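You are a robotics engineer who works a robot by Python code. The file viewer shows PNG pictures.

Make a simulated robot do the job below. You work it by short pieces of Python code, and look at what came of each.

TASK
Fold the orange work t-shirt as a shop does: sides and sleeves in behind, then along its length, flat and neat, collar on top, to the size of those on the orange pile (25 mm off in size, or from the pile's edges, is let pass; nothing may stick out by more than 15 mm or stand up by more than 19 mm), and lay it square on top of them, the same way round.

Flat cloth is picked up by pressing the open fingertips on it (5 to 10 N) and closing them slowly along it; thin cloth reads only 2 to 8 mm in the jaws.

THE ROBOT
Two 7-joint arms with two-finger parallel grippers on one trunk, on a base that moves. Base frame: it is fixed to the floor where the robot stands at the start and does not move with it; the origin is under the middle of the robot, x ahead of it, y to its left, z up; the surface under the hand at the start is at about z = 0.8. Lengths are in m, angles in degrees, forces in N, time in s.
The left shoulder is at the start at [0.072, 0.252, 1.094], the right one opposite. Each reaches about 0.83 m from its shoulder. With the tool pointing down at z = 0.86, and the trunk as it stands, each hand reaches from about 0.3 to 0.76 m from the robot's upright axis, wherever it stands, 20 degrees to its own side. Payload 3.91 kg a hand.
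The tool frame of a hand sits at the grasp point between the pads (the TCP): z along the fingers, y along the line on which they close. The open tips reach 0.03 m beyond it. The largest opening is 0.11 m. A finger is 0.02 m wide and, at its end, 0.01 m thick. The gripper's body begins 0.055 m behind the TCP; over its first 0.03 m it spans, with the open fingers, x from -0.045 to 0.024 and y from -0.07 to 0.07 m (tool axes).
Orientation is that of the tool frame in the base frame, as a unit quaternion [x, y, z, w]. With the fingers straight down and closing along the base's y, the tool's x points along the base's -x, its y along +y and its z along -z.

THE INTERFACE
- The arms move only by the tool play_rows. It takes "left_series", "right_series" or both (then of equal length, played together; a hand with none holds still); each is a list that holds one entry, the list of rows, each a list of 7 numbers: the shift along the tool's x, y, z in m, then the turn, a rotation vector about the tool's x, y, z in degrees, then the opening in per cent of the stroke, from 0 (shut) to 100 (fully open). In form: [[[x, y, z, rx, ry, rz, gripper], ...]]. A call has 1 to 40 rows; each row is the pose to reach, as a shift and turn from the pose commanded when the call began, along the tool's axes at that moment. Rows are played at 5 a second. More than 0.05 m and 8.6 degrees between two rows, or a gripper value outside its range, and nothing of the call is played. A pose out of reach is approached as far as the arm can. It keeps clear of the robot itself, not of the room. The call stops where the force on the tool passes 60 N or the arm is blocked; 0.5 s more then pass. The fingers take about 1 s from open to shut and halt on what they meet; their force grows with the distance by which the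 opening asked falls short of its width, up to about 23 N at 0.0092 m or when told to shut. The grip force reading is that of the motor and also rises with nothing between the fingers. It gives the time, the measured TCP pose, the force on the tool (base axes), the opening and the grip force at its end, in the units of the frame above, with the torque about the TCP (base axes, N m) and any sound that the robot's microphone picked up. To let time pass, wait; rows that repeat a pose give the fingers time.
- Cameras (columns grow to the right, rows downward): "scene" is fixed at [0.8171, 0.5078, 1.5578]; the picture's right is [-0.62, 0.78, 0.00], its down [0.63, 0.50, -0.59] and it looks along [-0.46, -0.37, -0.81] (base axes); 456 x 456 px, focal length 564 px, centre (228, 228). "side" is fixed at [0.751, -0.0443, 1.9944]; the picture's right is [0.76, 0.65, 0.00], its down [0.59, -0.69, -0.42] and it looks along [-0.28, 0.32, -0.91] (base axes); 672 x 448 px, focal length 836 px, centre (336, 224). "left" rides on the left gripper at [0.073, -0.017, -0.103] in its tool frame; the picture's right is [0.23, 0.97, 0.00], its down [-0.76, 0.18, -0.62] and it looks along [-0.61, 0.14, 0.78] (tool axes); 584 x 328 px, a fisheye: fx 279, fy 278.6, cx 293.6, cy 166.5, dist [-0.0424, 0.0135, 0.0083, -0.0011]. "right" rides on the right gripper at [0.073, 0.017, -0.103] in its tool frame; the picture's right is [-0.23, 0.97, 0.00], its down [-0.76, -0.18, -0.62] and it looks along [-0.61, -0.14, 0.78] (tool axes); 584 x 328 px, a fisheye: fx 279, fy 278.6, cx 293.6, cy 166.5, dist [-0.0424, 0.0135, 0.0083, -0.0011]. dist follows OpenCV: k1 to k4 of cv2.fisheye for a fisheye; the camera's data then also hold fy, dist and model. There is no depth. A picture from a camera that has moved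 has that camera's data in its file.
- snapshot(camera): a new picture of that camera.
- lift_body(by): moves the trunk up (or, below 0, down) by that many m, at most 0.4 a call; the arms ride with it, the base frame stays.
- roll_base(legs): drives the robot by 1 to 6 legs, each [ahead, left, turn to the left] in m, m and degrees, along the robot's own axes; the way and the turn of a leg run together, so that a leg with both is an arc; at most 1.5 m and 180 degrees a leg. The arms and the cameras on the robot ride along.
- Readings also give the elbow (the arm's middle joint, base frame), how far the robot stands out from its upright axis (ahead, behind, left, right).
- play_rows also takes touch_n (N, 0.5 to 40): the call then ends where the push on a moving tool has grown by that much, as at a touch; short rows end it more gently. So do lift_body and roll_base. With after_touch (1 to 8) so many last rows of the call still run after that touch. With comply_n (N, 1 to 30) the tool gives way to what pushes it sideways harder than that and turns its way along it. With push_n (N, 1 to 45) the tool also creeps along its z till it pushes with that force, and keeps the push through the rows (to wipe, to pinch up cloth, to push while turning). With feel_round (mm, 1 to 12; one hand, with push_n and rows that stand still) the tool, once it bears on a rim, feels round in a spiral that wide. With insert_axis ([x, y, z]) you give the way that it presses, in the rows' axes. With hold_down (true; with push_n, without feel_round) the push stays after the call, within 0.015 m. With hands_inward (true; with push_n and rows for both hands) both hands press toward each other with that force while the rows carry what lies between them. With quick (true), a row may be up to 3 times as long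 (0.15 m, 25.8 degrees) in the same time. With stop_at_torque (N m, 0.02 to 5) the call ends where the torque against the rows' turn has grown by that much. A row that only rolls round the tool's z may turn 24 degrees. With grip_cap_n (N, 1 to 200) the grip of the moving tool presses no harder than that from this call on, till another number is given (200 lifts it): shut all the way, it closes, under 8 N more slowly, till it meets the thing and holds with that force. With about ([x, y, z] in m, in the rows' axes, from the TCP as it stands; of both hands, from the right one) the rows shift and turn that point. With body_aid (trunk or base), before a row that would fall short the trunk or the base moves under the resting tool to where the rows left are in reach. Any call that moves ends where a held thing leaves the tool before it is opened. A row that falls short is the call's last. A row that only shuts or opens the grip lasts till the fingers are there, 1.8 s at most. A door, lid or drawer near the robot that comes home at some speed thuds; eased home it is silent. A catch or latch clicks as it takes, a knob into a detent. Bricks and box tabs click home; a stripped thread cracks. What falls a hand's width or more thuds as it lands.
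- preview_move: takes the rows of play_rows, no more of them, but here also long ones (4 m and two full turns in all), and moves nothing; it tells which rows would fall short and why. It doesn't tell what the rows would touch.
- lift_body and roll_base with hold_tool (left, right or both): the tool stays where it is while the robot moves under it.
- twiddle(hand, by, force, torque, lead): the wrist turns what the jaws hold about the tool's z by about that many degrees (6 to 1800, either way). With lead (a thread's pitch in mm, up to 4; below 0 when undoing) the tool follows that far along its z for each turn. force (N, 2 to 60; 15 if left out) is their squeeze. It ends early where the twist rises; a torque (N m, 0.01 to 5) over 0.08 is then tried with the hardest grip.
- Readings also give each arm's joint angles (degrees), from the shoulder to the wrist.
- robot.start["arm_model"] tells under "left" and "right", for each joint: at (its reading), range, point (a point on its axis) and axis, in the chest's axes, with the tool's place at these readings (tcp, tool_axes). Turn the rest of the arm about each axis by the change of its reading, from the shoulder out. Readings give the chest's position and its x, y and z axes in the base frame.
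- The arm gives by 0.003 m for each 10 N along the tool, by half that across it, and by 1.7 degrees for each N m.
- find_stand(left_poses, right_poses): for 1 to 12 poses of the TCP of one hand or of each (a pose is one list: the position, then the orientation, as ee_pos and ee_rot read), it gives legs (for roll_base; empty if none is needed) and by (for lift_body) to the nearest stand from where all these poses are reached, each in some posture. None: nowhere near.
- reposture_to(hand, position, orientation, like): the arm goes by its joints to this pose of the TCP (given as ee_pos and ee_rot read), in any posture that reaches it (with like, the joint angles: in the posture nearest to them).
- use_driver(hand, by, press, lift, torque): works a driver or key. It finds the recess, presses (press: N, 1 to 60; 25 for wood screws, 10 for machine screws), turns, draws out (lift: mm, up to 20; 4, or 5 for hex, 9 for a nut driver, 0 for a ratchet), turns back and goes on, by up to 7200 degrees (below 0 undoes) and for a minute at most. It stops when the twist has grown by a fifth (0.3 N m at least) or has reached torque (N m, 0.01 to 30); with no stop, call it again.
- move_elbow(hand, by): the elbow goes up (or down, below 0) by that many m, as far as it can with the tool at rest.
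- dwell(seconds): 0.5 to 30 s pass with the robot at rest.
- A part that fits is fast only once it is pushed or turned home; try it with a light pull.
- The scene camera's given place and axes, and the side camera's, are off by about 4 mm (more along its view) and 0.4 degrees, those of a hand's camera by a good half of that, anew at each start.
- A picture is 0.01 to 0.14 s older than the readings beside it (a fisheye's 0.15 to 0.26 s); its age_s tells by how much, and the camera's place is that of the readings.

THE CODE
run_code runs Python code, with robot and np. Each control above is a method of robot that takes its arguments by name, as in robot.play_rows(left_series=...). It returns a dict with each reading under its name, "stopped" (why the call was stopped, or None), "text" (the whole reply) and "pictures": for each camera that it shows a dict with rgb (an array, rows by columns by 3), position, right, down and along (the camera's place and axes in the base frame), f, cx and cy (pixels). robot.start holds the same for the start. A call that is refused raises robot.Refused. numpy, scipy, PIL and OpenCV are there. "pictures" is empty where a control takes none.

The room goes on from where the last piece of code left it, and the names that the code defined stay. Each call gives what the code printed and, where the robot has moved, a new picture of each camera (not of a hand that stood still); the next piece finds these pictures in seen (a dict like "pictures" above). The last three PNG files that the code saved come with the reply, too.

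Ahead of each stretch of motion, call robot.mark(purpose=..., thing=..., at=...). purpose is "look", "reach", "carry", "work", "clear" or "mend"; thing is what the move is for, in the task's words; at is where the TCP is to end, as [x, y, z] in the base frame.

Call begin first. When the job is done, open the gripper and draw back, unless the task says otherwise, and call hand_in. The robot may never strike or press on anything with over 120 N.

Request:
begin()

```text
The code runs in /workdir/runs/start0.
t: 0.0
left_ee_pos: [0.3479, 0.3886, 1.1122]
left_ee_rot: [0.002, 1.0, 0.004, -0.001]
left_force: [0.0, 0.0, 0.0]
left_torque: [0.0, 0.0, 0.0]
left_opening: 0.1099
left_finger_force: 0.0
left_joint angles: [28.3, 110.9, 30.0, 120.3, 122.3, -101.8, 39.4]
left_elbow: [0.102, 0.557, 1.2259]
right_ee_pos: [0.5203, -0.0085, 1.106]
right_ee_rot: [-0.002, 1.0, -0.001, 0.0]
right_force: [0.0, 0.0, 0.0]
right_torque: [0.0, 0.0, 0.0]
right_opening: 0.1099
right_finger_force: 0.1
right_joint angles: [146.8, 8.7, -93.5, 73.4, -64.9, 98.0, -114.6]
right_elbow: [0.371, -0.273, 1.2409]
trunk travel left (down, up): [-0.358, 0.157]
robot x, y, heading: [-0.0024, 0.0002, 0.1]
stands out: [0.57, 0.3, 0.64, 0.34]
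chest position: [0.0548, 0.0001, 1.1036]
chest axes: [[0.8641, 0.0, -0.5034], [0.0, 1.0, 0.0], [0.5034, 0.0, 0.8641]]
at 0 s; pictures: scene, right, left, side
```

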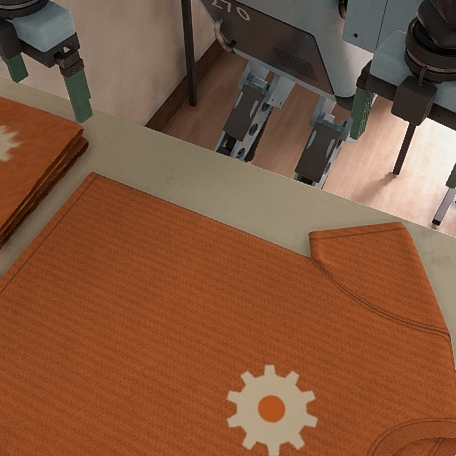

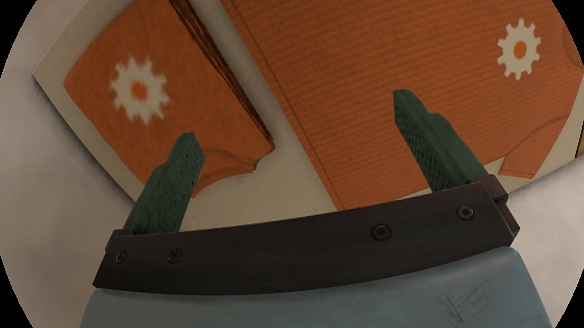

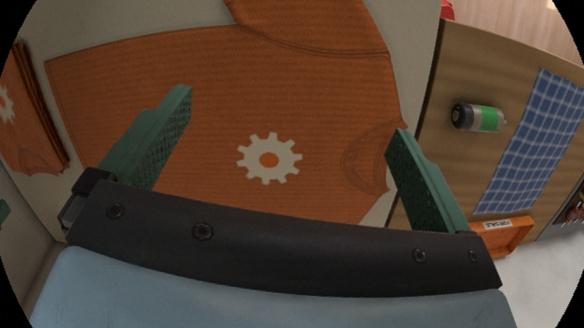

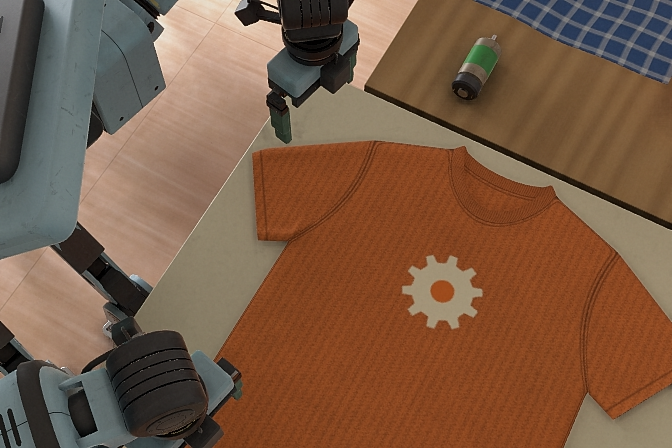

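```python
import cv2, json
from PIL import Image
S=robot.start
print(S.keys())
for k,p in S['pictures'].items():
    print(k,{a:(b if a!='rgb' else b.shape) for a,b in p.items()})
print(S['arm_model'])
print(S['text'])
```

```text
dict_keys(['stopped', 'text', 't', 'left_ee_pos', 'left_ee_rot', 'left_force', 'left_torque', 'left_opening', 'left_finger_force', 'left_joint angles', 'left_elbow', 'right_ee_pos', 'right_ee_rot', 'right_force', 'right_torque', 'right_opening', 'right_finger_force', 'right_joint angles', 'right_elbow', 'trunk travel left (down, up)', 'robot x, y, heading', 'stands out', 'chest position', 'chest axes', 'pictures', 'arm_model'])
scene {'position': array([0.8171, 0.5078, 1.5578]), 'right': array([-0.6205,  0.7842,  0.    ]), 'down': array([ 0.6337,  0.5014, -0.5891]), 'along': array([-0.462 , -0.3655, -0.8081]), 'f': 564.1, 'cx': 228.0, 'cy': 228.0, 'age_s': 0.043, 'rgb': (456, 456, 3)}
right {'position': array([0.4472, 0.0089, 1.209 ]), 'right': array([ 0.2234,  0.9747, -0.0016]), 'down': array([ 0.7614, -0.1735,  0.6245]), 'along': array([ 0.6084, -0.1407, -0.781 ]), 'f': 279.0, 'cx': 293.6, 'cy': 166.5, 'fy': 278.6, 'dist': array([-0.0424,  0.0135,  0.0083, -0.0011]), 'model': 'fisheye', 'age_s': 0.227, 'rgb': (328, 584, 3)}
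left {'position': array([0.2747, 0.3702, 1.2148]), 'right': array([-0.2225,  0.9749,  0.0075]), 'down': array([0.7623, 0.1692, 0.6248]), 'along': array([ 0.6078,  0.1448, -0.7808]), 'f': 279.0, 'cx': 293.6, 'cy': 166.5, 'fy': 278.6, 'dist': array([-0.0424,  0.0135,  0.0083, -0.0011]), 'model': 'fisheye', 'age_s': 0.233, 'rgb': (328, 584, 3)}
side {'position': array([ 0.751 , -0.0443,  1.9944]), 'right': array([0.7563, 0.6543, 0.    ]), 'down': array([ 0.5932, -0.6857, -0.4219]), 'along': array([-0.2761,  0.3191, -0.9066]), 'f': 836.0, 'cx': 336.0, 'cy': 224.0, 'age_s': 0.046, 'rgb': (448, 672, 3)}
{'left': {'at': [28.26, 110.94, 30.04, 120.25, 122.33, -101.77, 39.37], 'range': [[-66.0, 170.0], [-23.0, 147.0], [-147.0, 147.0], [2.0, 144.0], [-164.0, 164.0], [-115.0, 115.0], [-172.0, 172.0]], 'point': [[0.02, 0.182, 0.0], [0.02, 0.252, 0.0], [0.0031, 0.3452, 0.0314], [-0.0201, 0.5574, 0.1294], [0.038, 0.5175, 0.2042], [0.1535, 0.3869, 0.3193], [0.1811, 0.3874, 0.2718]], 'axis': [[0.0, -1.0, 0.0], [0.8808, 0.0, 0.4735], [0.1693, -0.9339, -0.3148], [0.8238, 0.3094, -0.475], [-0.5526, 0.6251, -0.5512], [-0.5473, -0.771, -0.3256], [-0.5026, -0.0083, 0.8645]], 'slides': [False, False, False, False, False, False, False], 'tcp': [0.249, 0.3885, 0.1551], 'tool_axes': [[-0.8645, 0.0032, -0.5026], [-0.0015, 1.0, 0.0088], [0.5026, 0.0083, -0.8645]]}, 'right': {'at': [146.79, 8.68, -93.54, 73.4, -64.93, 98.0, -114.65], 'range': [[-66.0, 170.0], [-23.0, 147.0], [-147.0, 147.0], [2.0, 144.0], [-164.0, 164.0], [-115.0, 115.0], [-172.0, 172.0]], 'point': [[0.02, -0.182, 0.0], [0.02, -0.252, 0.0], [0.0741, -0.2671, 0.0826], [0.2042, -0.2726, 0.278], [0.2465, -0.1967, 0.3329], [0.3056, -0.0082, 0.4007], [0.3333, -0.0083, 0.3532]], 'axis': [[0.0, -1.0, 0.0], [0.8367, 0.0, -0.5477], [0.5415,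 -0.151, 0.8271], [-0.83, 0.061, 0.5545], [0.2832, 0.9024, 0.3246], [-0.787, 0.4121, -0.4591], [0.5034, -0.0014, -0.8641]], 'slides': [False, False, False, False, False, False, False], 'tcp': [0.4013, -0.0085, 0.2366], 'tool_axes': [[-0.8641, -0.0053, -0.5033], [-0.0039, 1.0, -0.0039], [0.5034, -0.0014, -0.8641]]}}
t: 0.0
left_ee_pos: [0.3479, 0.3886, 1.1122]
left_ee_rot: [0.002, 1.0, 0.004, -0.001]
left_force: [0.0, 0.0, 0.0]
left_torque: [0.0, 0.0, 0.0]
left_opening: 0.1099
left_finger_force: 0.0
left_joint angles: [28.3, 110.9, 30.0, 120.3, 122.3, -101.8, 39.4]
left_elbow: [0.102, 0.557, 1.2259]
right_ee_pos: [0.5203, -0.0085, 1.106]
right_ee_rot: [-0.002, 1.0, -0.001, 0.0]
right_force: [0.0, 0.0, 0.0]
right_torque: [0.0, 0.0, 0.0]
right_opening: 0.1099
right_finger_force: 0.1
right_joint angles: [146.8, 8.7, -93.5, 73.4, -64.9, 98.0, -114.6]
right_elbow: [0.371, -0.273, 1.2409]
trunk travel left (down, up): [-0.358, 0.157]
robot x, y, heading: [-0.0024, 0.0002, 0.1]
stands out: [0.57, 0.3, 0.64, 0.34]
chest position: [0.0548, 0.0001, 1.1036]
chest axes: [[0.8641, 0.0, -0.5034], [0.0, 1.0, 0.0], [0.5034, 0.0, 0.8641]]
at 0 s; pictures: none, as the robot has not moved
```

```python
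def proj(p,P):
    P=np.asarray(P,float); d=P-p['position']
    x=d@p['right']; y=d@p['down']; z=d@p['along']
    if p.get('model')=='fisheye':
        r=np.hypot(x,y); th=np.arctan2(r,z); k=p['dist']
        td=th*(1+k[0]*th**2+k[1]*th**4+k[2]*th**6+k[3]*th**8)
        s=td/np.maximum(r,1e-9)
        u=p['cx']+p['f']*x*s; v=p['cy']+p['fy']*y*s
        bad=th>1.35
    else:
        u=p['cx']+p['f']*x/z; v=p['cy']+p['f']*y/z; bad=z<=0
    return np.where(bad,-1e3,u),np.where(bad,-1e3,v)
def ray(p,u,v):
    if p.get('model')=='fisheye':
        a=(u-p['cx'])/p['f']; b=(v-p['cy'])/p['fy']; td=np.hypot(a,b); th=td; k=p['dist']
        for _ in range(30): th=td/(1+k[0]*th**2+k[1]*th**4+k[2]*th**6+k[3]*th**8)
        s=np.sin(th)/max(td,1e-9); d=a*s*p['right']+b*s*p['down']+np.cos(th)*p['along']
    else:
        d=(u-p['cx'])/p['f']*p['right']+(v-p['cy'])/p['f']*p['down']+p['along']
    return d/np.linalg.norm(d)
def bp(p,u,v,z=0.8):
    d=ray(p,u,v); return p['position']+d*(z-p['position'][2])/d[2]
def top(p,z=0.8,x0=0.15,x1=1.15,y0=-0.65,y1=0.75,res=0.0015,grid=0.1):
    # up = +x, left = +y
    xs=np.arange(x1,x0,-res); ys=np.arange(y1,y0,-res)
    X,Y=np.meshgrid(xs,ys,indexing='ij')
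    u,v=proj(p,np.stack([X,Y,np.full_like(X,z)],-1))
    im=cv2.remap(np.ascontiguousarray(p['rgb']),u.astype(np.float32),v.astype(np.float32),cv2.INTER_CUBIC)
    if grid:
        ov=im.copy()
        for gx in np.arange(np.ceil(x0/grid)*grid,x1,grid):
            r=int(round((x1-gx)/res)); cv2.line(ov,(0,r),(im.shape[1],r),(0,255,255),1); cv2.putText(im,'%.2f'%gx,(2,r-2),0,0.4,(255,255,0),1);cv2.putText(ov,'%.2f'%gx,(2,r-2),0,0.4,(255,255,0),1)
        for gy in np.arange(np.ceil(y0/grid)*grid,y1,grid):
            c=int(round((y1-gy)/res)); cv2.line(ov,(c,0),(c,im.shape[0]),(0,255,255),1); cv2.putText(im,'%.2f'%gy,(c+2,12),0,0.4,(255,255,0),1);cv2.putText(ov,'%.2f'%gy,(c+2,12),0,0.4,(255,255,0),1)
        im=cv2.addWeighted(im,0.7,ov,0.3,0)
    return im
def save(n,im): Image.fromarray(im).save(n)
P0=S['pictures']
for k in ['side','left','right']:
    save('top_%s.png'%k,top(P0[k]))
save('top_scene.png',top(P0['scene']))
import os; print(os.getcwd())
```

```text
/workdir/runs/start0
at 0 s; pictures: top_left.png, top_right.png, top_scene.png
```

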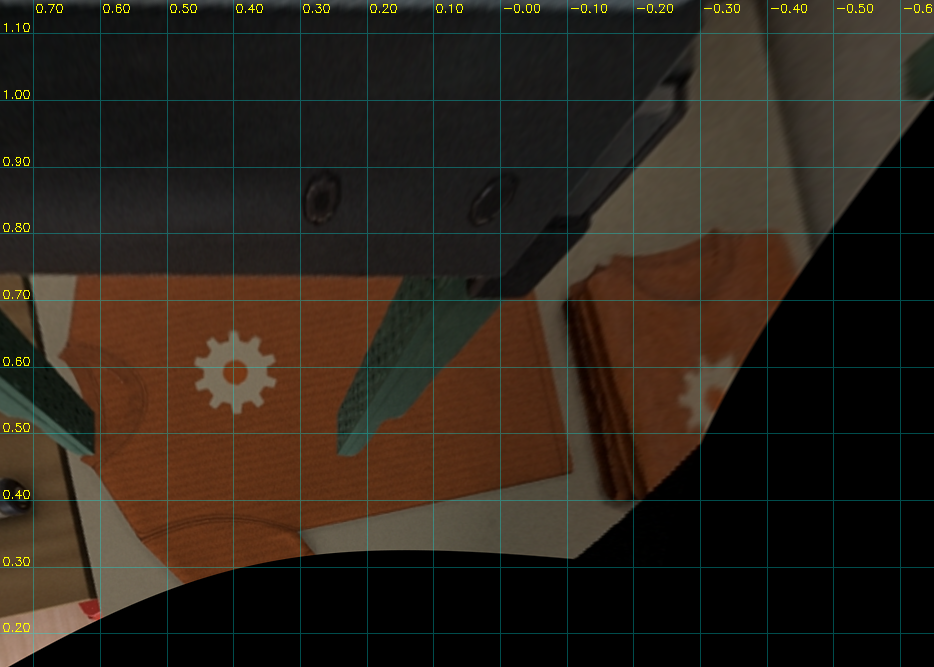

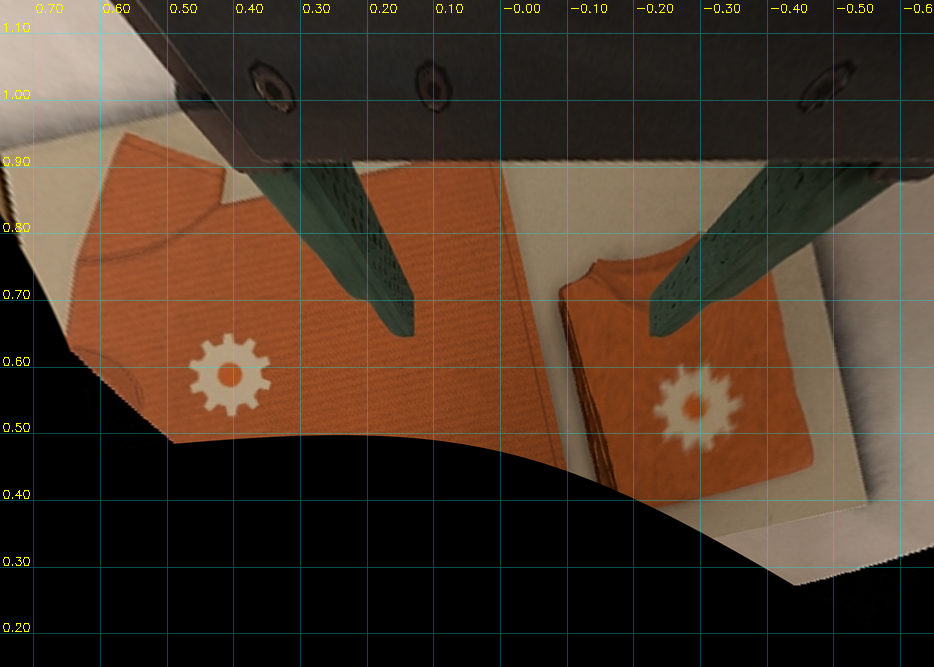

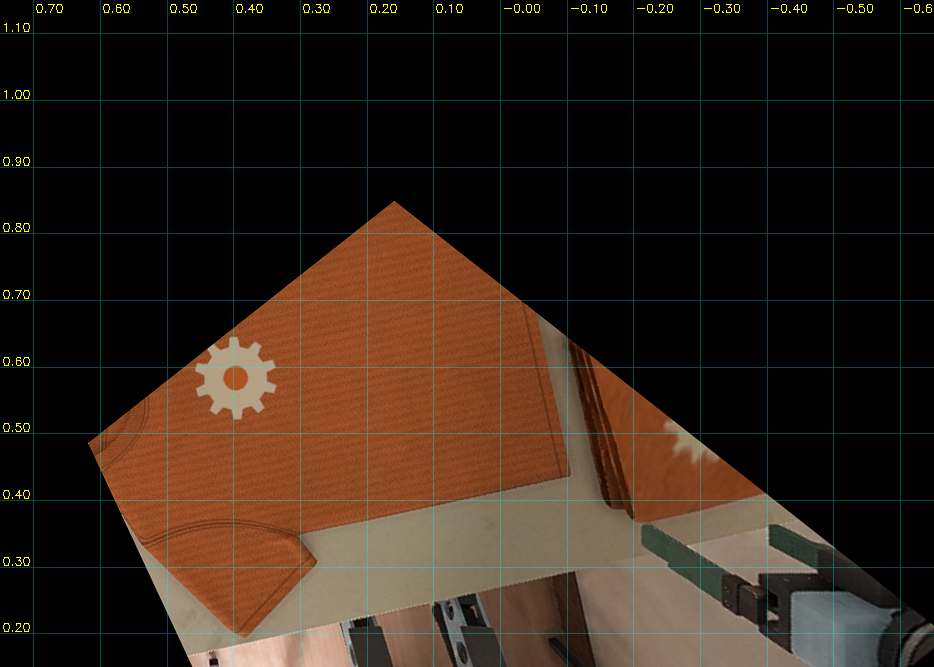

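View /workdir/runs/start0/top_side.png

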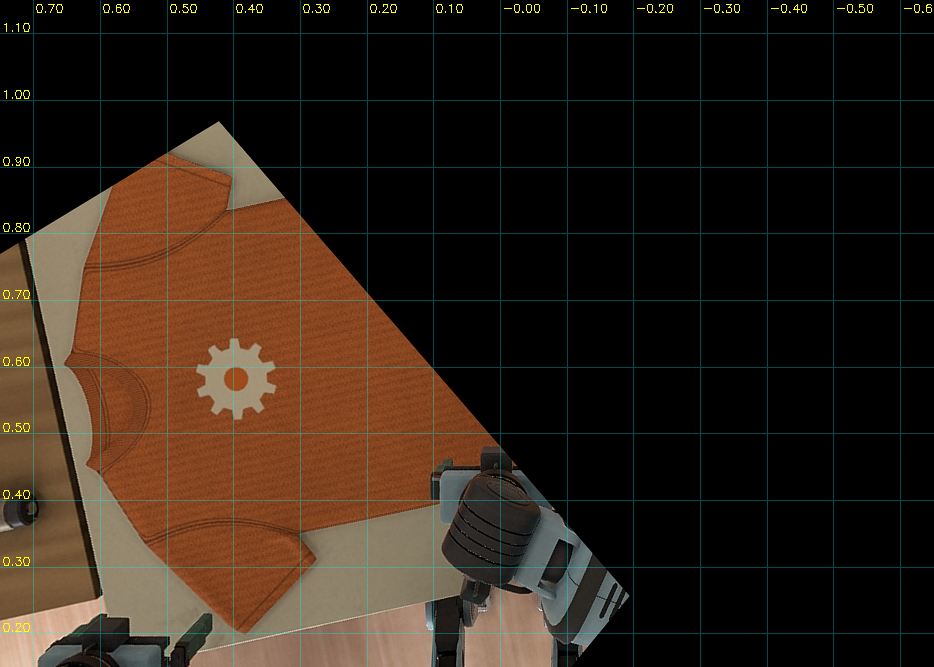

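```python
def big(im,s=3): return cv2.resize(np.ascontiguousarray(im),None,fx=s,fy=s,interpolation=cv2.INTER_CUBIC)
def bright(im,g=1.5): return np.clip(im.astype(float)*g,0,255).astype(np.uint8)
save('a.png',bright(big(P0['right']['rgb'][:240,:330],4)))
save('b.png',big(P0['scene']['rgb'],2.5))
save('c.png',bright(big(P0['left']['rgb'],2.5)))
```

```text
at 0 s; pictures: a.png, b.png, c.png
```

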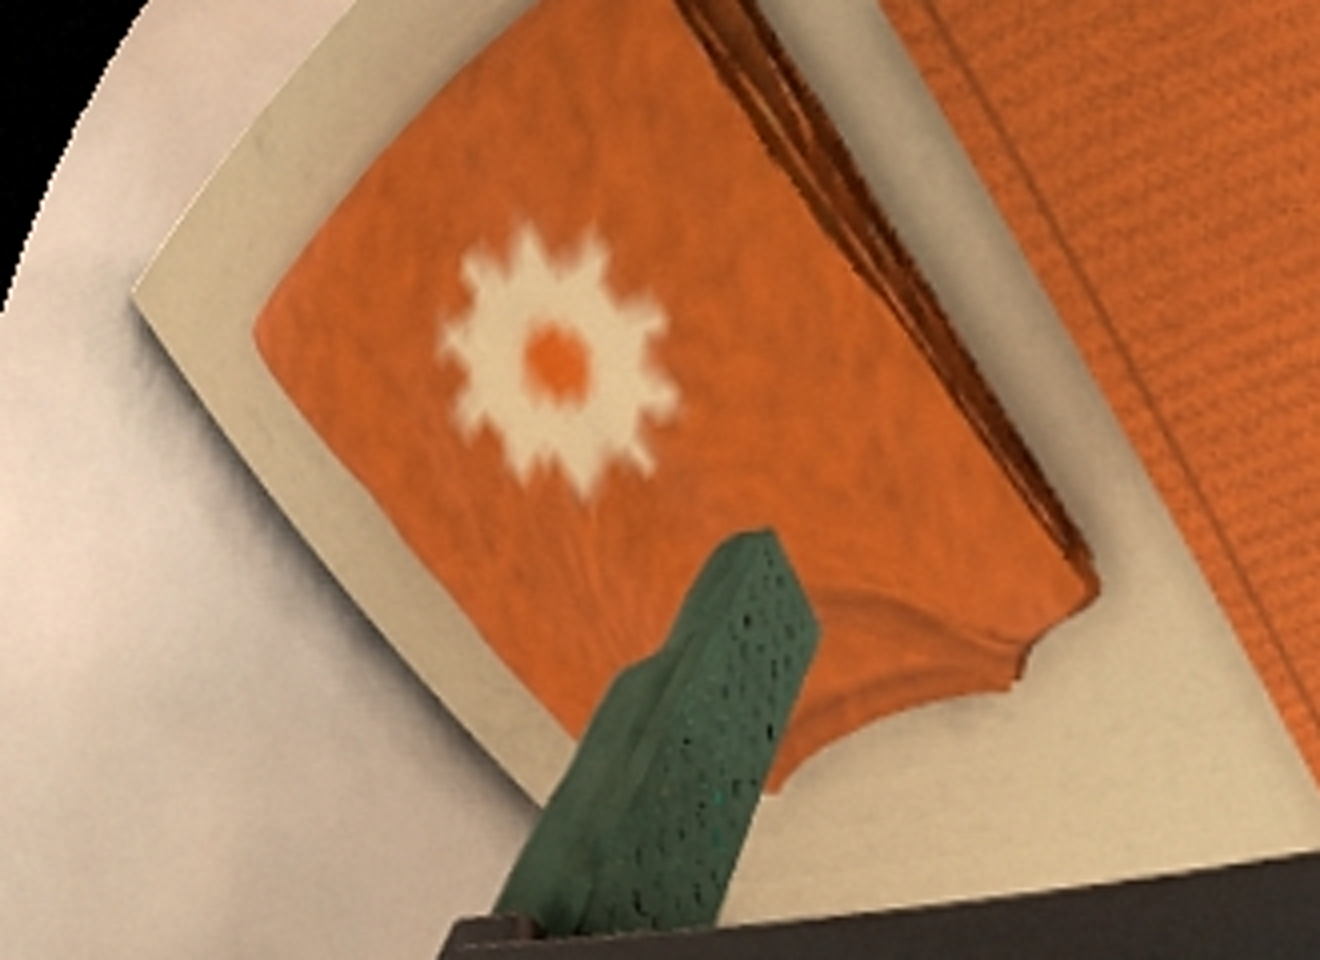

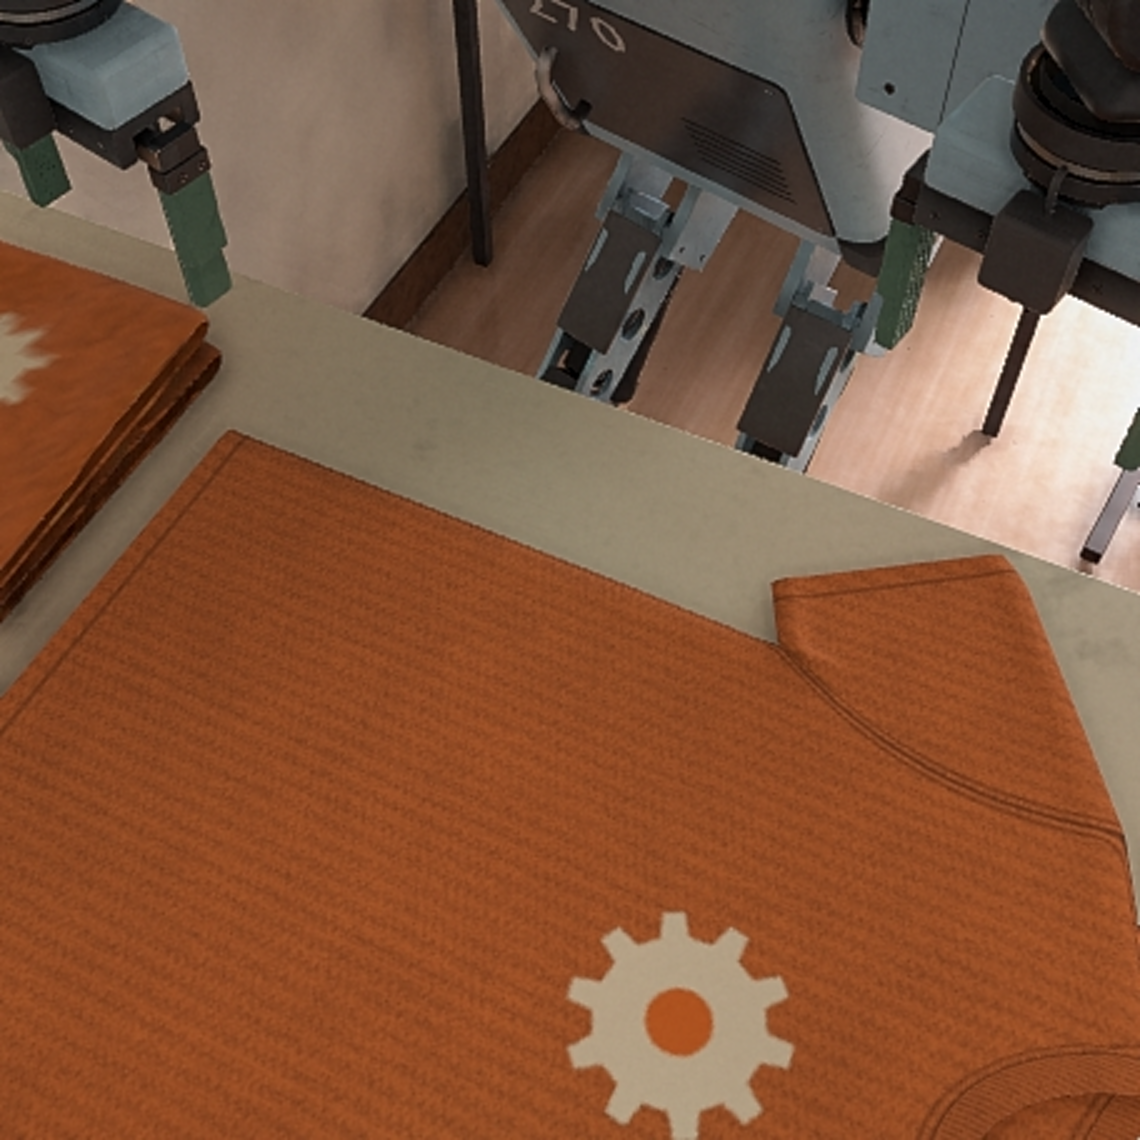

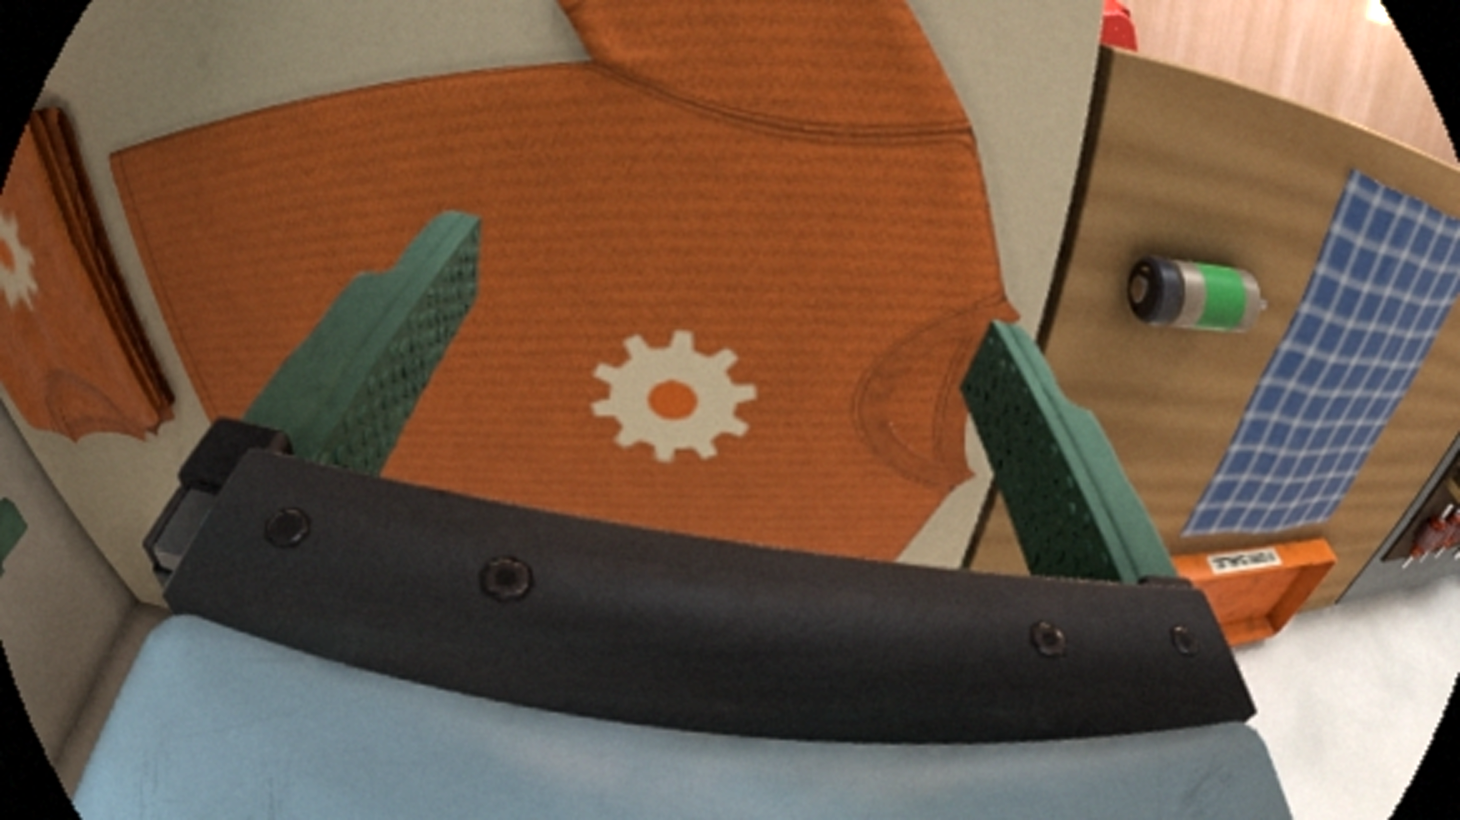

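```python
def tri(obs):
    A=np.zeros((3,3));b=np.zeros(3)
    for p,u,v in obs:
        d=ray(p,u,v);M=np.eye(3)-np.outer(d,d);A+=M;b+=M@p['position']
    X=np.linalg.solve(A,b)
    return X,[np.round(np.array(proj(p,X))-[u,v],1) for p,u,v in obs]
print('gear',tri([(P0['scene'],271.5,408.5),(P0['side'],442,291.3),(P0['left'],268.7,159.3),(P0['right'],520,50)]))
print('hem near',tri([(P0['scene'],93,171.7),(P0['left'],44,61.5)]))
print('armpit near',tri([(P0['scene'],311.3,258),(P0['side'],288,241.5),(P0['left'],237.5,24.5)]))
a=bp(P0['scene'],145,127);b=bp(P0['scene'],455,238);print(a,b,np.degrees(np.arctan2(a[0]-b[0],b[1]-a[1])))
TH=np.radians(12.2)
U=np.array([np.cos(TH),np.sin(TH),0]);V=np.array([-np.sin(TH),np.cos(TH),0]);Z=np.array([0,0,1.])
def T2B(u,v,z): return u*U+v*V+z*Z
def B2T(P): P=np.asarray(P); return np.array([P@U,P@V,P[2]])
def topT(p,z=0.8,u0=0.2,u1=1.15,v0=-0.7,v1=0.7,res=0.00125,grid=0.1,g=1.0):
    us=np.arange(u1,u0,-res); vs=np.arange(v1,v0,-res)
    A,B=np.meshgrid(us,vs,indexing='ij')
    Pw=A[...,None]*U+B[...,None]*V+z*Z
    u,v=proj(p,Pw)
    im=cv2.remap(np.ascontiguousarray(p['rgb']),u.astype(np.float32),v.astype(np.float32),cv2.INTER_CUBIC)
    im=bright(im,g)
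    if grid:
        ov=im.copy()
        for gx in np.arange(np.ceil(u0/grid)*grid,u1,grid):
            r=int(round((u1-gx)/res)); cv2.line(ov,(0,r),(im.shape[1],r),(0,255,255),1)
            for q in (im,ov): cv2.putText(q,'%.2f'%gx,(2,r-2),0,0.4,(255,255,0),1)
        for gy in np.arange(np.ceil(v0/grid)*grid,v1,grid):
            c=int(round((v1-gy)/res)); cv2.line(ov,(c,0),(c,im.shape[0]),(0,255,255),1)
            for q in (im,ov): cv2.putText(q,'%.2f'%gy,(c+2,12),0,0.4,(255,255,0),1)
        im=cv2.addWeighted(im,0.7,ov,0.3,0)
    return im
save('a.png',topT(P0['side'],g=1.3));save('b.png',topT(P0['scene'],g=1.3));save('c.png',topT(P0['right'],g=1.3))
```

```text
gear (array([0.58519425, 0.39701919, 0.80728192]), [array([-0.8, -1.3]), array([ 2.1, -1.2]), array([-0.1, -0.1]), array([-0.8, -0.7])])
hem near (array([ 0.43923474, -0.09724509,  0.80645448]), [array([-0. , -0.1]), array([ 0.1, -0. ])])
armpit near (array([0.35176033, 0.30618272, 0.80368941]), [array([-1.2,  0.3]), array([ 1.4, -1.3]), array([-0.7, -1.3])])
[ 0.2949162  -0.10767176  0.8       ] [0.16861837 0.46980474 0.8       ] 12.336705369208167
at 0 s; pictures: a.png, b.png, c.png
```

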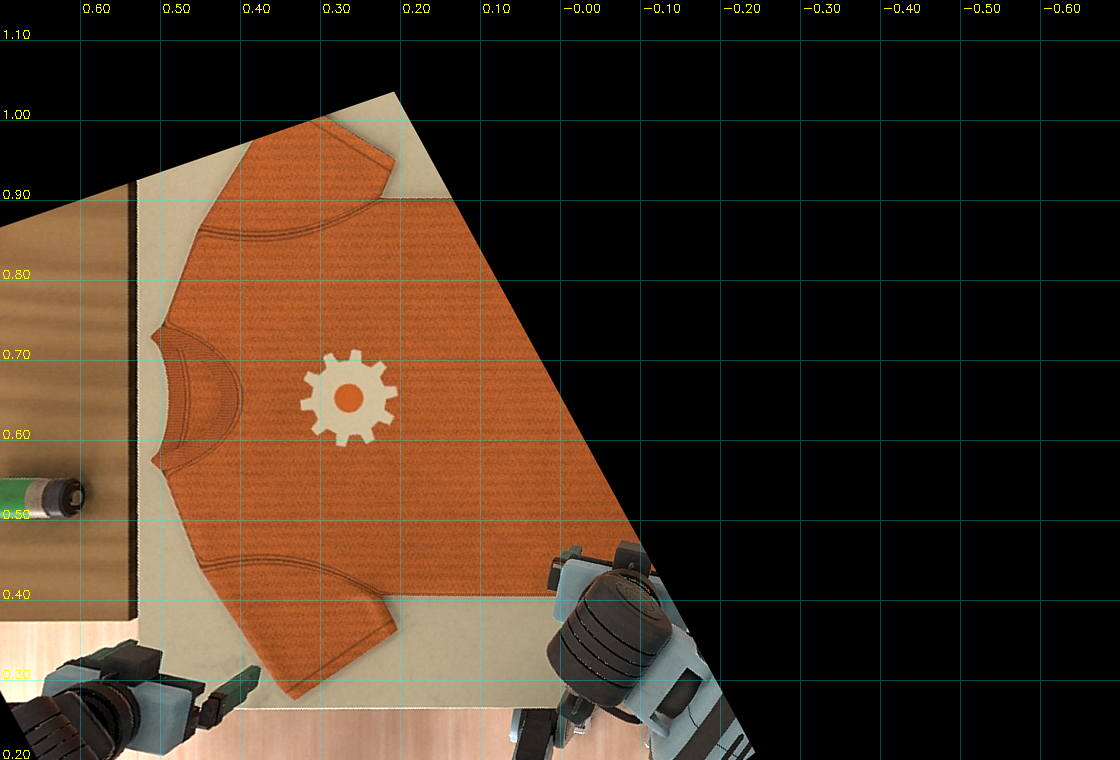

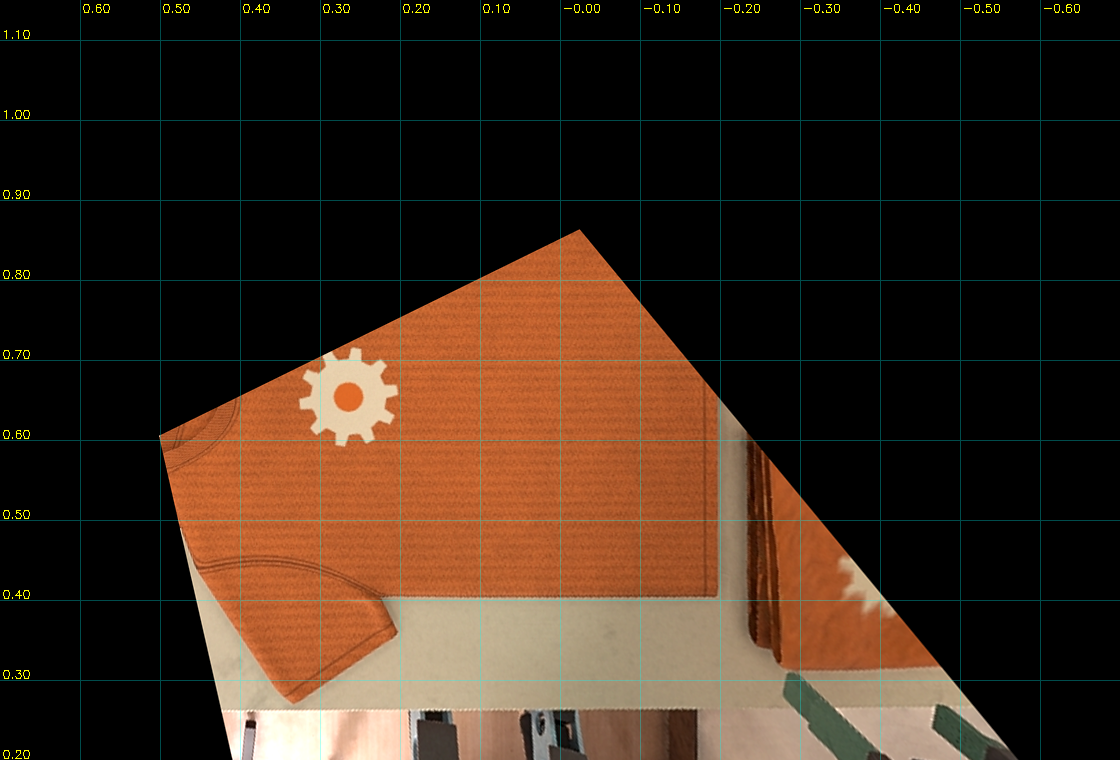

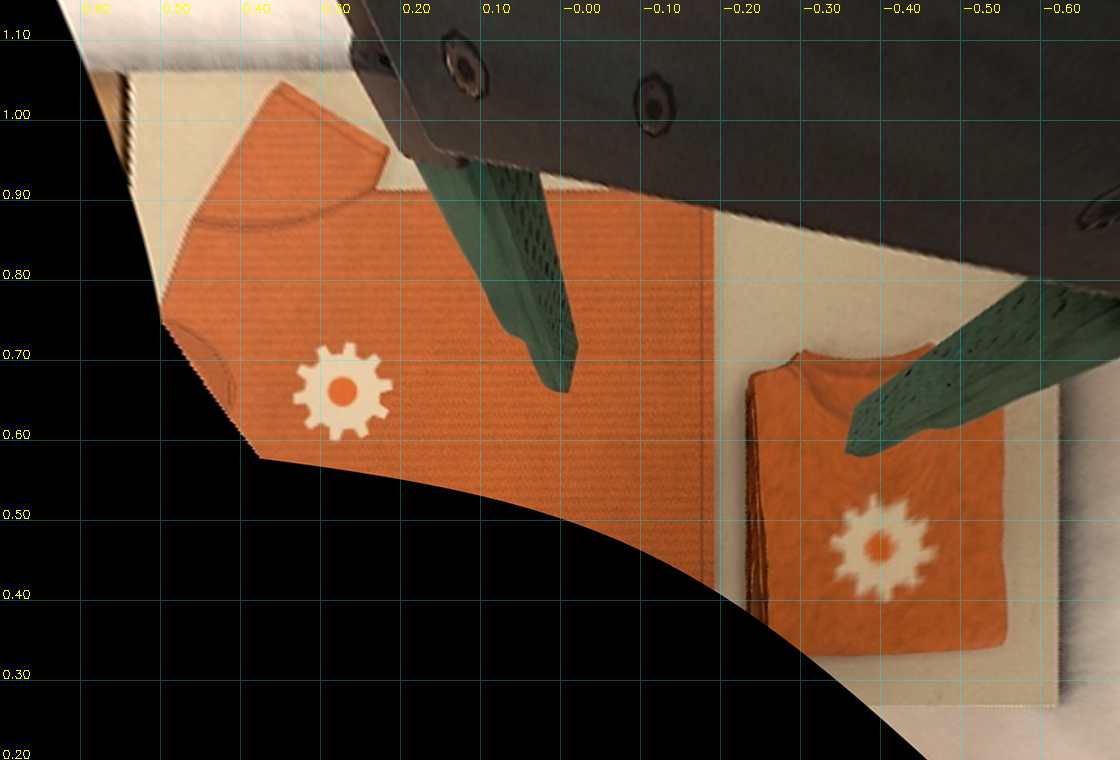

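```python
import os
print(os.cpu_count())
for z in [0.83,0.84,0.85]:
    ims=[topT(P0[k],z=z,u0=0.28,u1=0.76,v0=-0.6,v1=-0.17,res=0.001,grid=0.05,g=1.5) for k in ['scene','right','left']]
    save('z%d.png'%round(z*1000),np.hstack(ims))
print('baseboard',B2T(bp(P0['scene'],160,130,0)),B2T(bp(P0['scene'],222,52,0)))
print('leg',B2T(bp(P0['scene'],193,105,0)))
```

```text
2
baseboard [-0.42212954 -0.62479161  0.        ] [-0.96656284 -0.6252529   0.        ]
leg [-6.05928438e-01 -5.77045974e-01  2.22044605e-16]
at 0 s; pictures: z830.png, z840.png, z850.png
```

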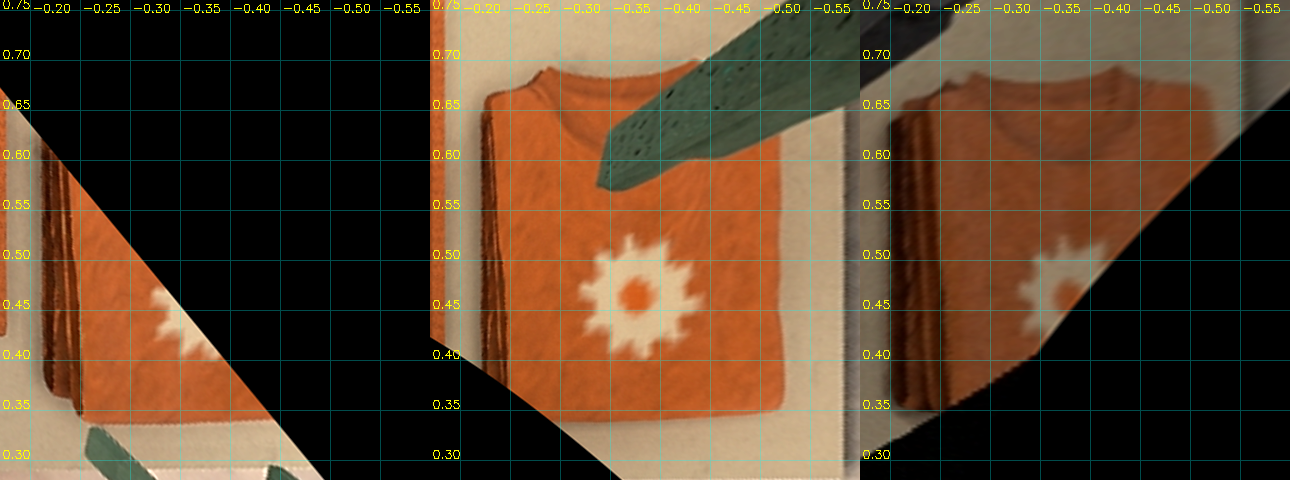

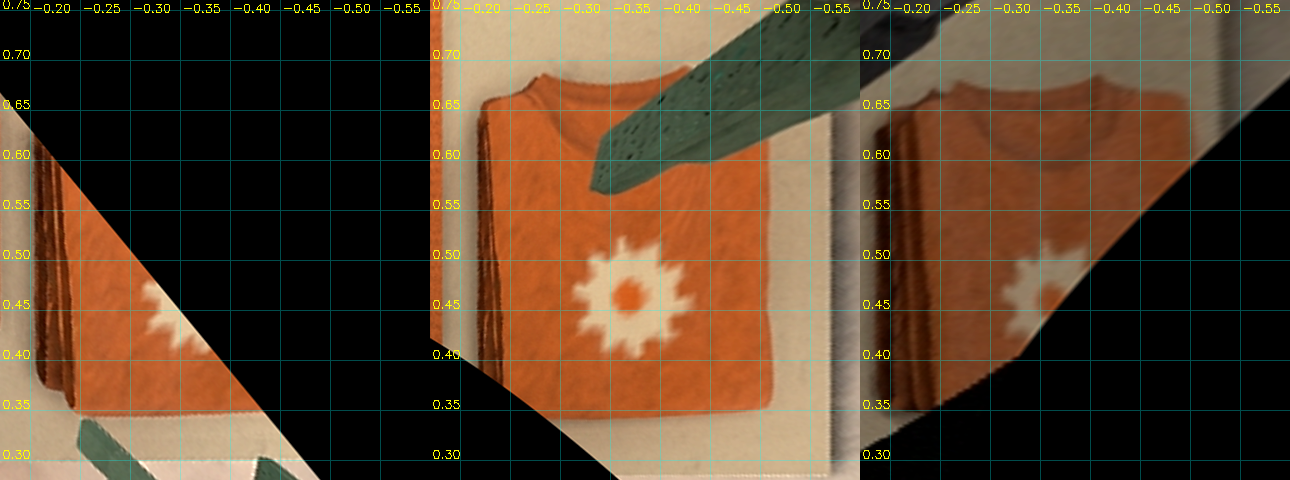

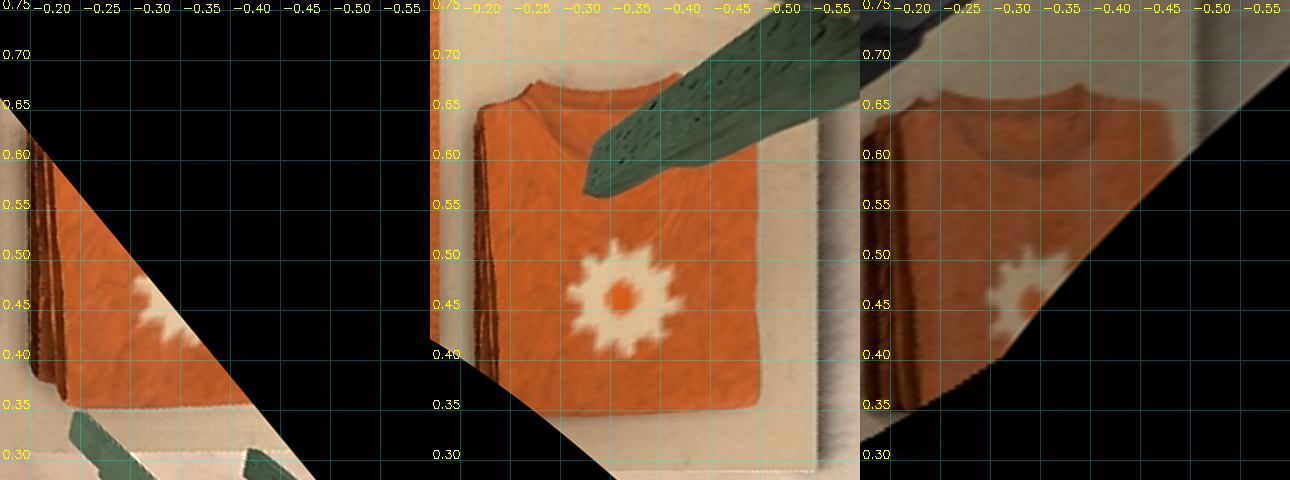

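```python
from scipy.spatial.transform import Rotation as Rot, Slerp
def ori(yaw=0,tilt=0,tdir=0):
    # yaw: turn about vertical from 'closing along V, camera toward robot'; tilt: fingers lean toward table direction tdir (deg from U)
    R0=np.column_stack([-U,V,-Z])
    R=Rot.from_rotvec(Z*np.radians(yaw)).as_matrix()@R0
    d=np.cos(np.radians(tdir))*U+np.sin(np.radians(tdir))*V
    ax=np.cross(-Z,d)
    return Rot.from_rotvec(ax*np.radians(tilt))*Rot.from_matrix(R)
def pose(u,v,z,yaw=0,tilt=0,tdir=0): return (T2B(u,v,z),ori(yaw,tilt,tdir))
def plist(p): return [float(x) for x in p[0]]+[float(x) for x in p[1].as_quat()]
for name,L,R in [
 ('pick',[pose(.794,.455,.83,-90)],[pose(.794,-.18,.83,90)]),
 ('pick+top',[pose(.794,.455,.83,-90),pose(.87,.455,1.36,-90,60)],[pose(.794,-.18,.83,90),pose(.87,-.18,1.36,90,60)]),
 ('all',[pose(.794,.455,.83,-90),pose(.87,.455,1.36,-90,60),pose(.32,.455,.83,-90,45)],[pose(.794,-.18,.83,90),pose(.87,-.18,1.36,90,60),pose(.32,-.18,.83,90,45)]),
 ('end',[pose(.32,.455,.83,-90,45)],[pose(.32,-.18,.83,90,45)]),
 ]:
    print(name,robot.find_stand(left_poses=[plist(p) for p in L],right_poses=[plist(p) for p in R]))
```

```text
pick {'stopped': None, 'text': 'legs: [[0.225, 0.225, 0.0], [0.0, 0.0, 15.0]]\nby: 0.1', 'legs': [[0.225, 0.225, 0.0], [0.0, 0.0, 15.0]], 'by': 0.1, 'pictures': {}}
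pick+top {'stopped': None, 'text': 'legs: [[0.225, 0.225, 0.0], [0.0, 0.0, 15.0]]\nby: 0.1', 'legs': [[0.225, 0.225, 0.0], [0.0, 0.0, 15.0]], 'by': 0.1, 'pictures': {}}
all {'stopped': None, 'text': 'legs: [[0.225, 0.225, 0.0], [0.0, 0.0, 15.0]]\nby: 0.1', 'legs': [[0.225, 0.225, 0.0], [0.0, 0.0, 15.0]], 'by': 0.1, 'pictures': {}}
end {'stopped': None, 'text': 'legs: []\nby: 0.1', 'legs': [], 'by': 0.1, 'pictures': {}}
at 0 s; pictures: scene, side
```

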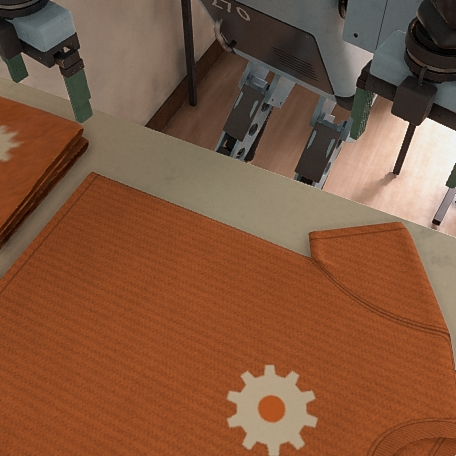

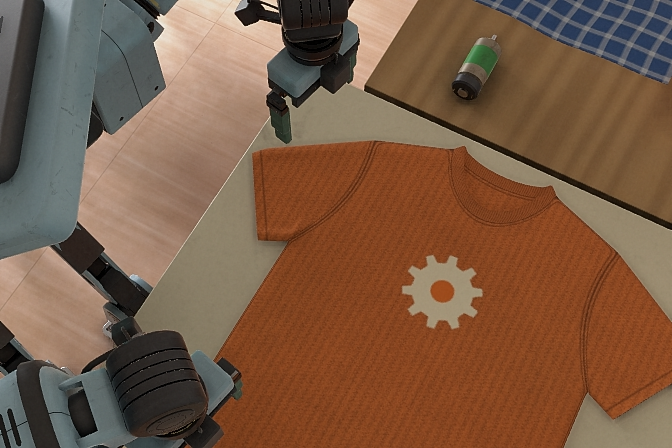

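```python
save('a.png',bright(big(P0['side']['rgb'][:360,:300],3),1.3))
save('b.png',bright(big(P0['scene']['rgb'][:220,170:420],4),1.3))
for o in [[(P0['scene'],338,97),(P0['side'],74,228)],[(P0['scene'],333,92),(P0['side'],8,180)],[(P0['scene'],315,165),(P0['side'],110,290)]]:
    print(tri(o))
```

```text
(array([0.0474403 , 0.12571238, 0.80750371]), [array([-18.9,   9.5]), array([ -3.6, -24.9])])
(array([-0.09678431,  0.09019266,  0.73665909]), [array([ 4.1, -2.8]), array([1.7, 6. ])])
(array([0.07744779, 0.11175989, 0.62614799]), [array([-19.5,   9.1]), array([ -4.7, -26. ])])
at 0 s; pictures: a.png, b.png
```

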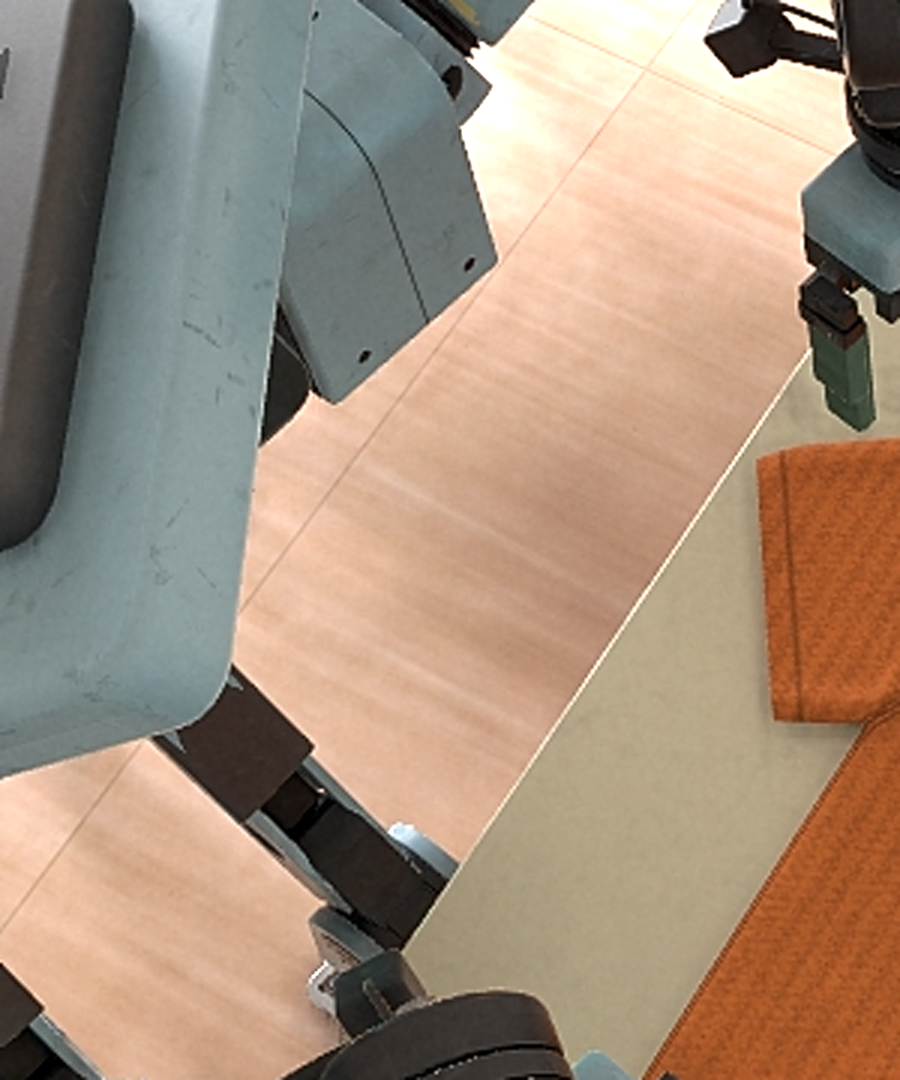

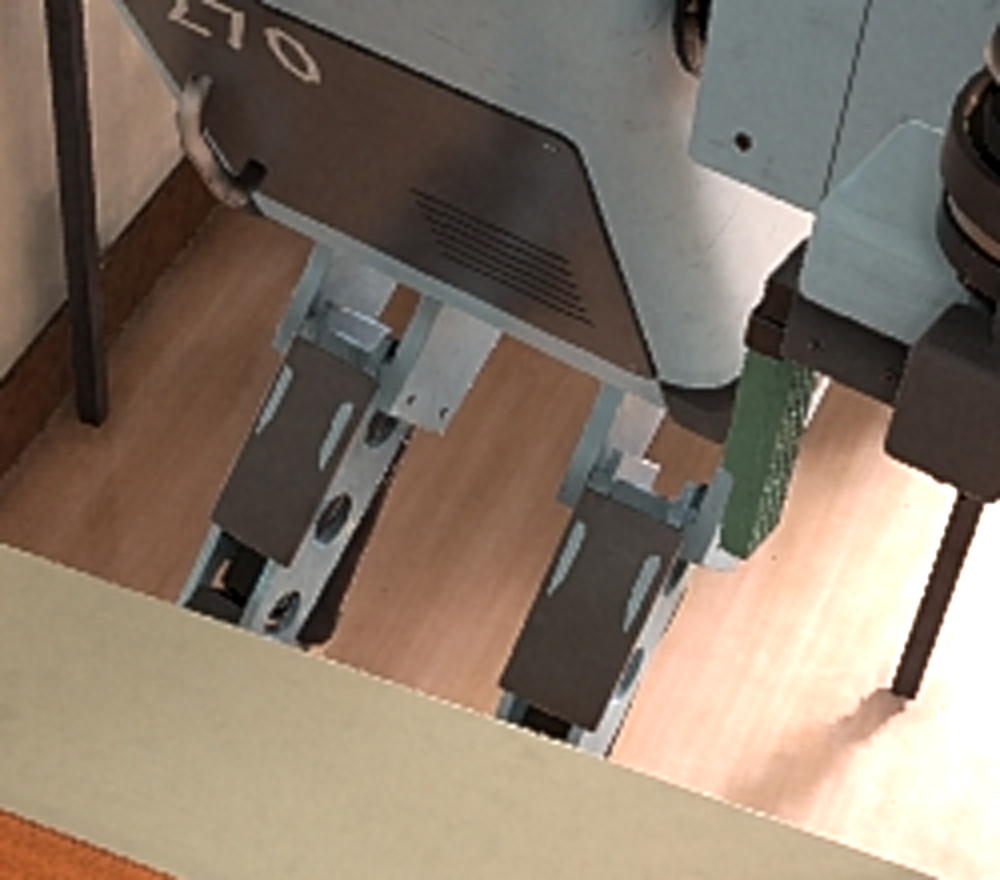

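```python
def mirror(p,a,b):
    q=dict(p); m=np.array([1,-1,1.])
    for k in ['position','right','down','along']: q[k]=p[k]*m
    return tri([(p,)+a,(q,)+b])
sc=P0['scene']; f=lambda x,y:(170+x/4,y/4)
print('plate low',mirror(sc,f(597,730),f(212,520)))
print('plate top',mirror(sc,f(680,532),f(295,338)))
for px in [f(240,205),f(200,80),f(255,165)]:
    d=ray(sc,*px); print('handle if centred',sc['position']+d*(-sc['position'][1]/d[1]))
print('leg plate both cams',tri([(sc,)+f(597,730),(P0['side'],313/3,747/3)]),tri([(sc,)+f(500,688),(P0['side'],247/3,820/3)]))
print('shoulder block',tri([(sc,)+f(743,141),(P0['side'],364/3,356/3)]))
print('foot',bp(P0['side'],320/3,985/3,0.05))
```

```text
plate low (array([0.01458182, 0.1421914 , 0.56051847]), [array([-0.3,  0.6]), array([ 0.3, -0.5])])
plate top (array([-0.05797626,  0.1353792 ,  0.65989586]), [array([-0.2,  0.4]), array([ 0.2, -0.3])])
handle if centred [0.16967213 0.         0.94870553]
handle if centred [0.19592804 0.         1.02343022]
handle if centred [0.15931935 0.         0.9631118 ]
leg plate both cams (array([0.01713647, 0.1406874 , 0.56051404]), [array([-1.5,  0.9]), array([-0.7, -2.1])]) (array([0.02574406, 0.07989211, 0.56346553]), [array([-0.8,  0.6]), array([-0.5, -1.3])])
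shoulder block (array([0.15537708, 0.21577208, 1.06524791]), [array([-1.4,  0.9]), array([-0.4, -1.8])])
foot [-0.07913094  0.06522899  0.05      ]
at 0 s; pictures: none, as the robot has not moved
```

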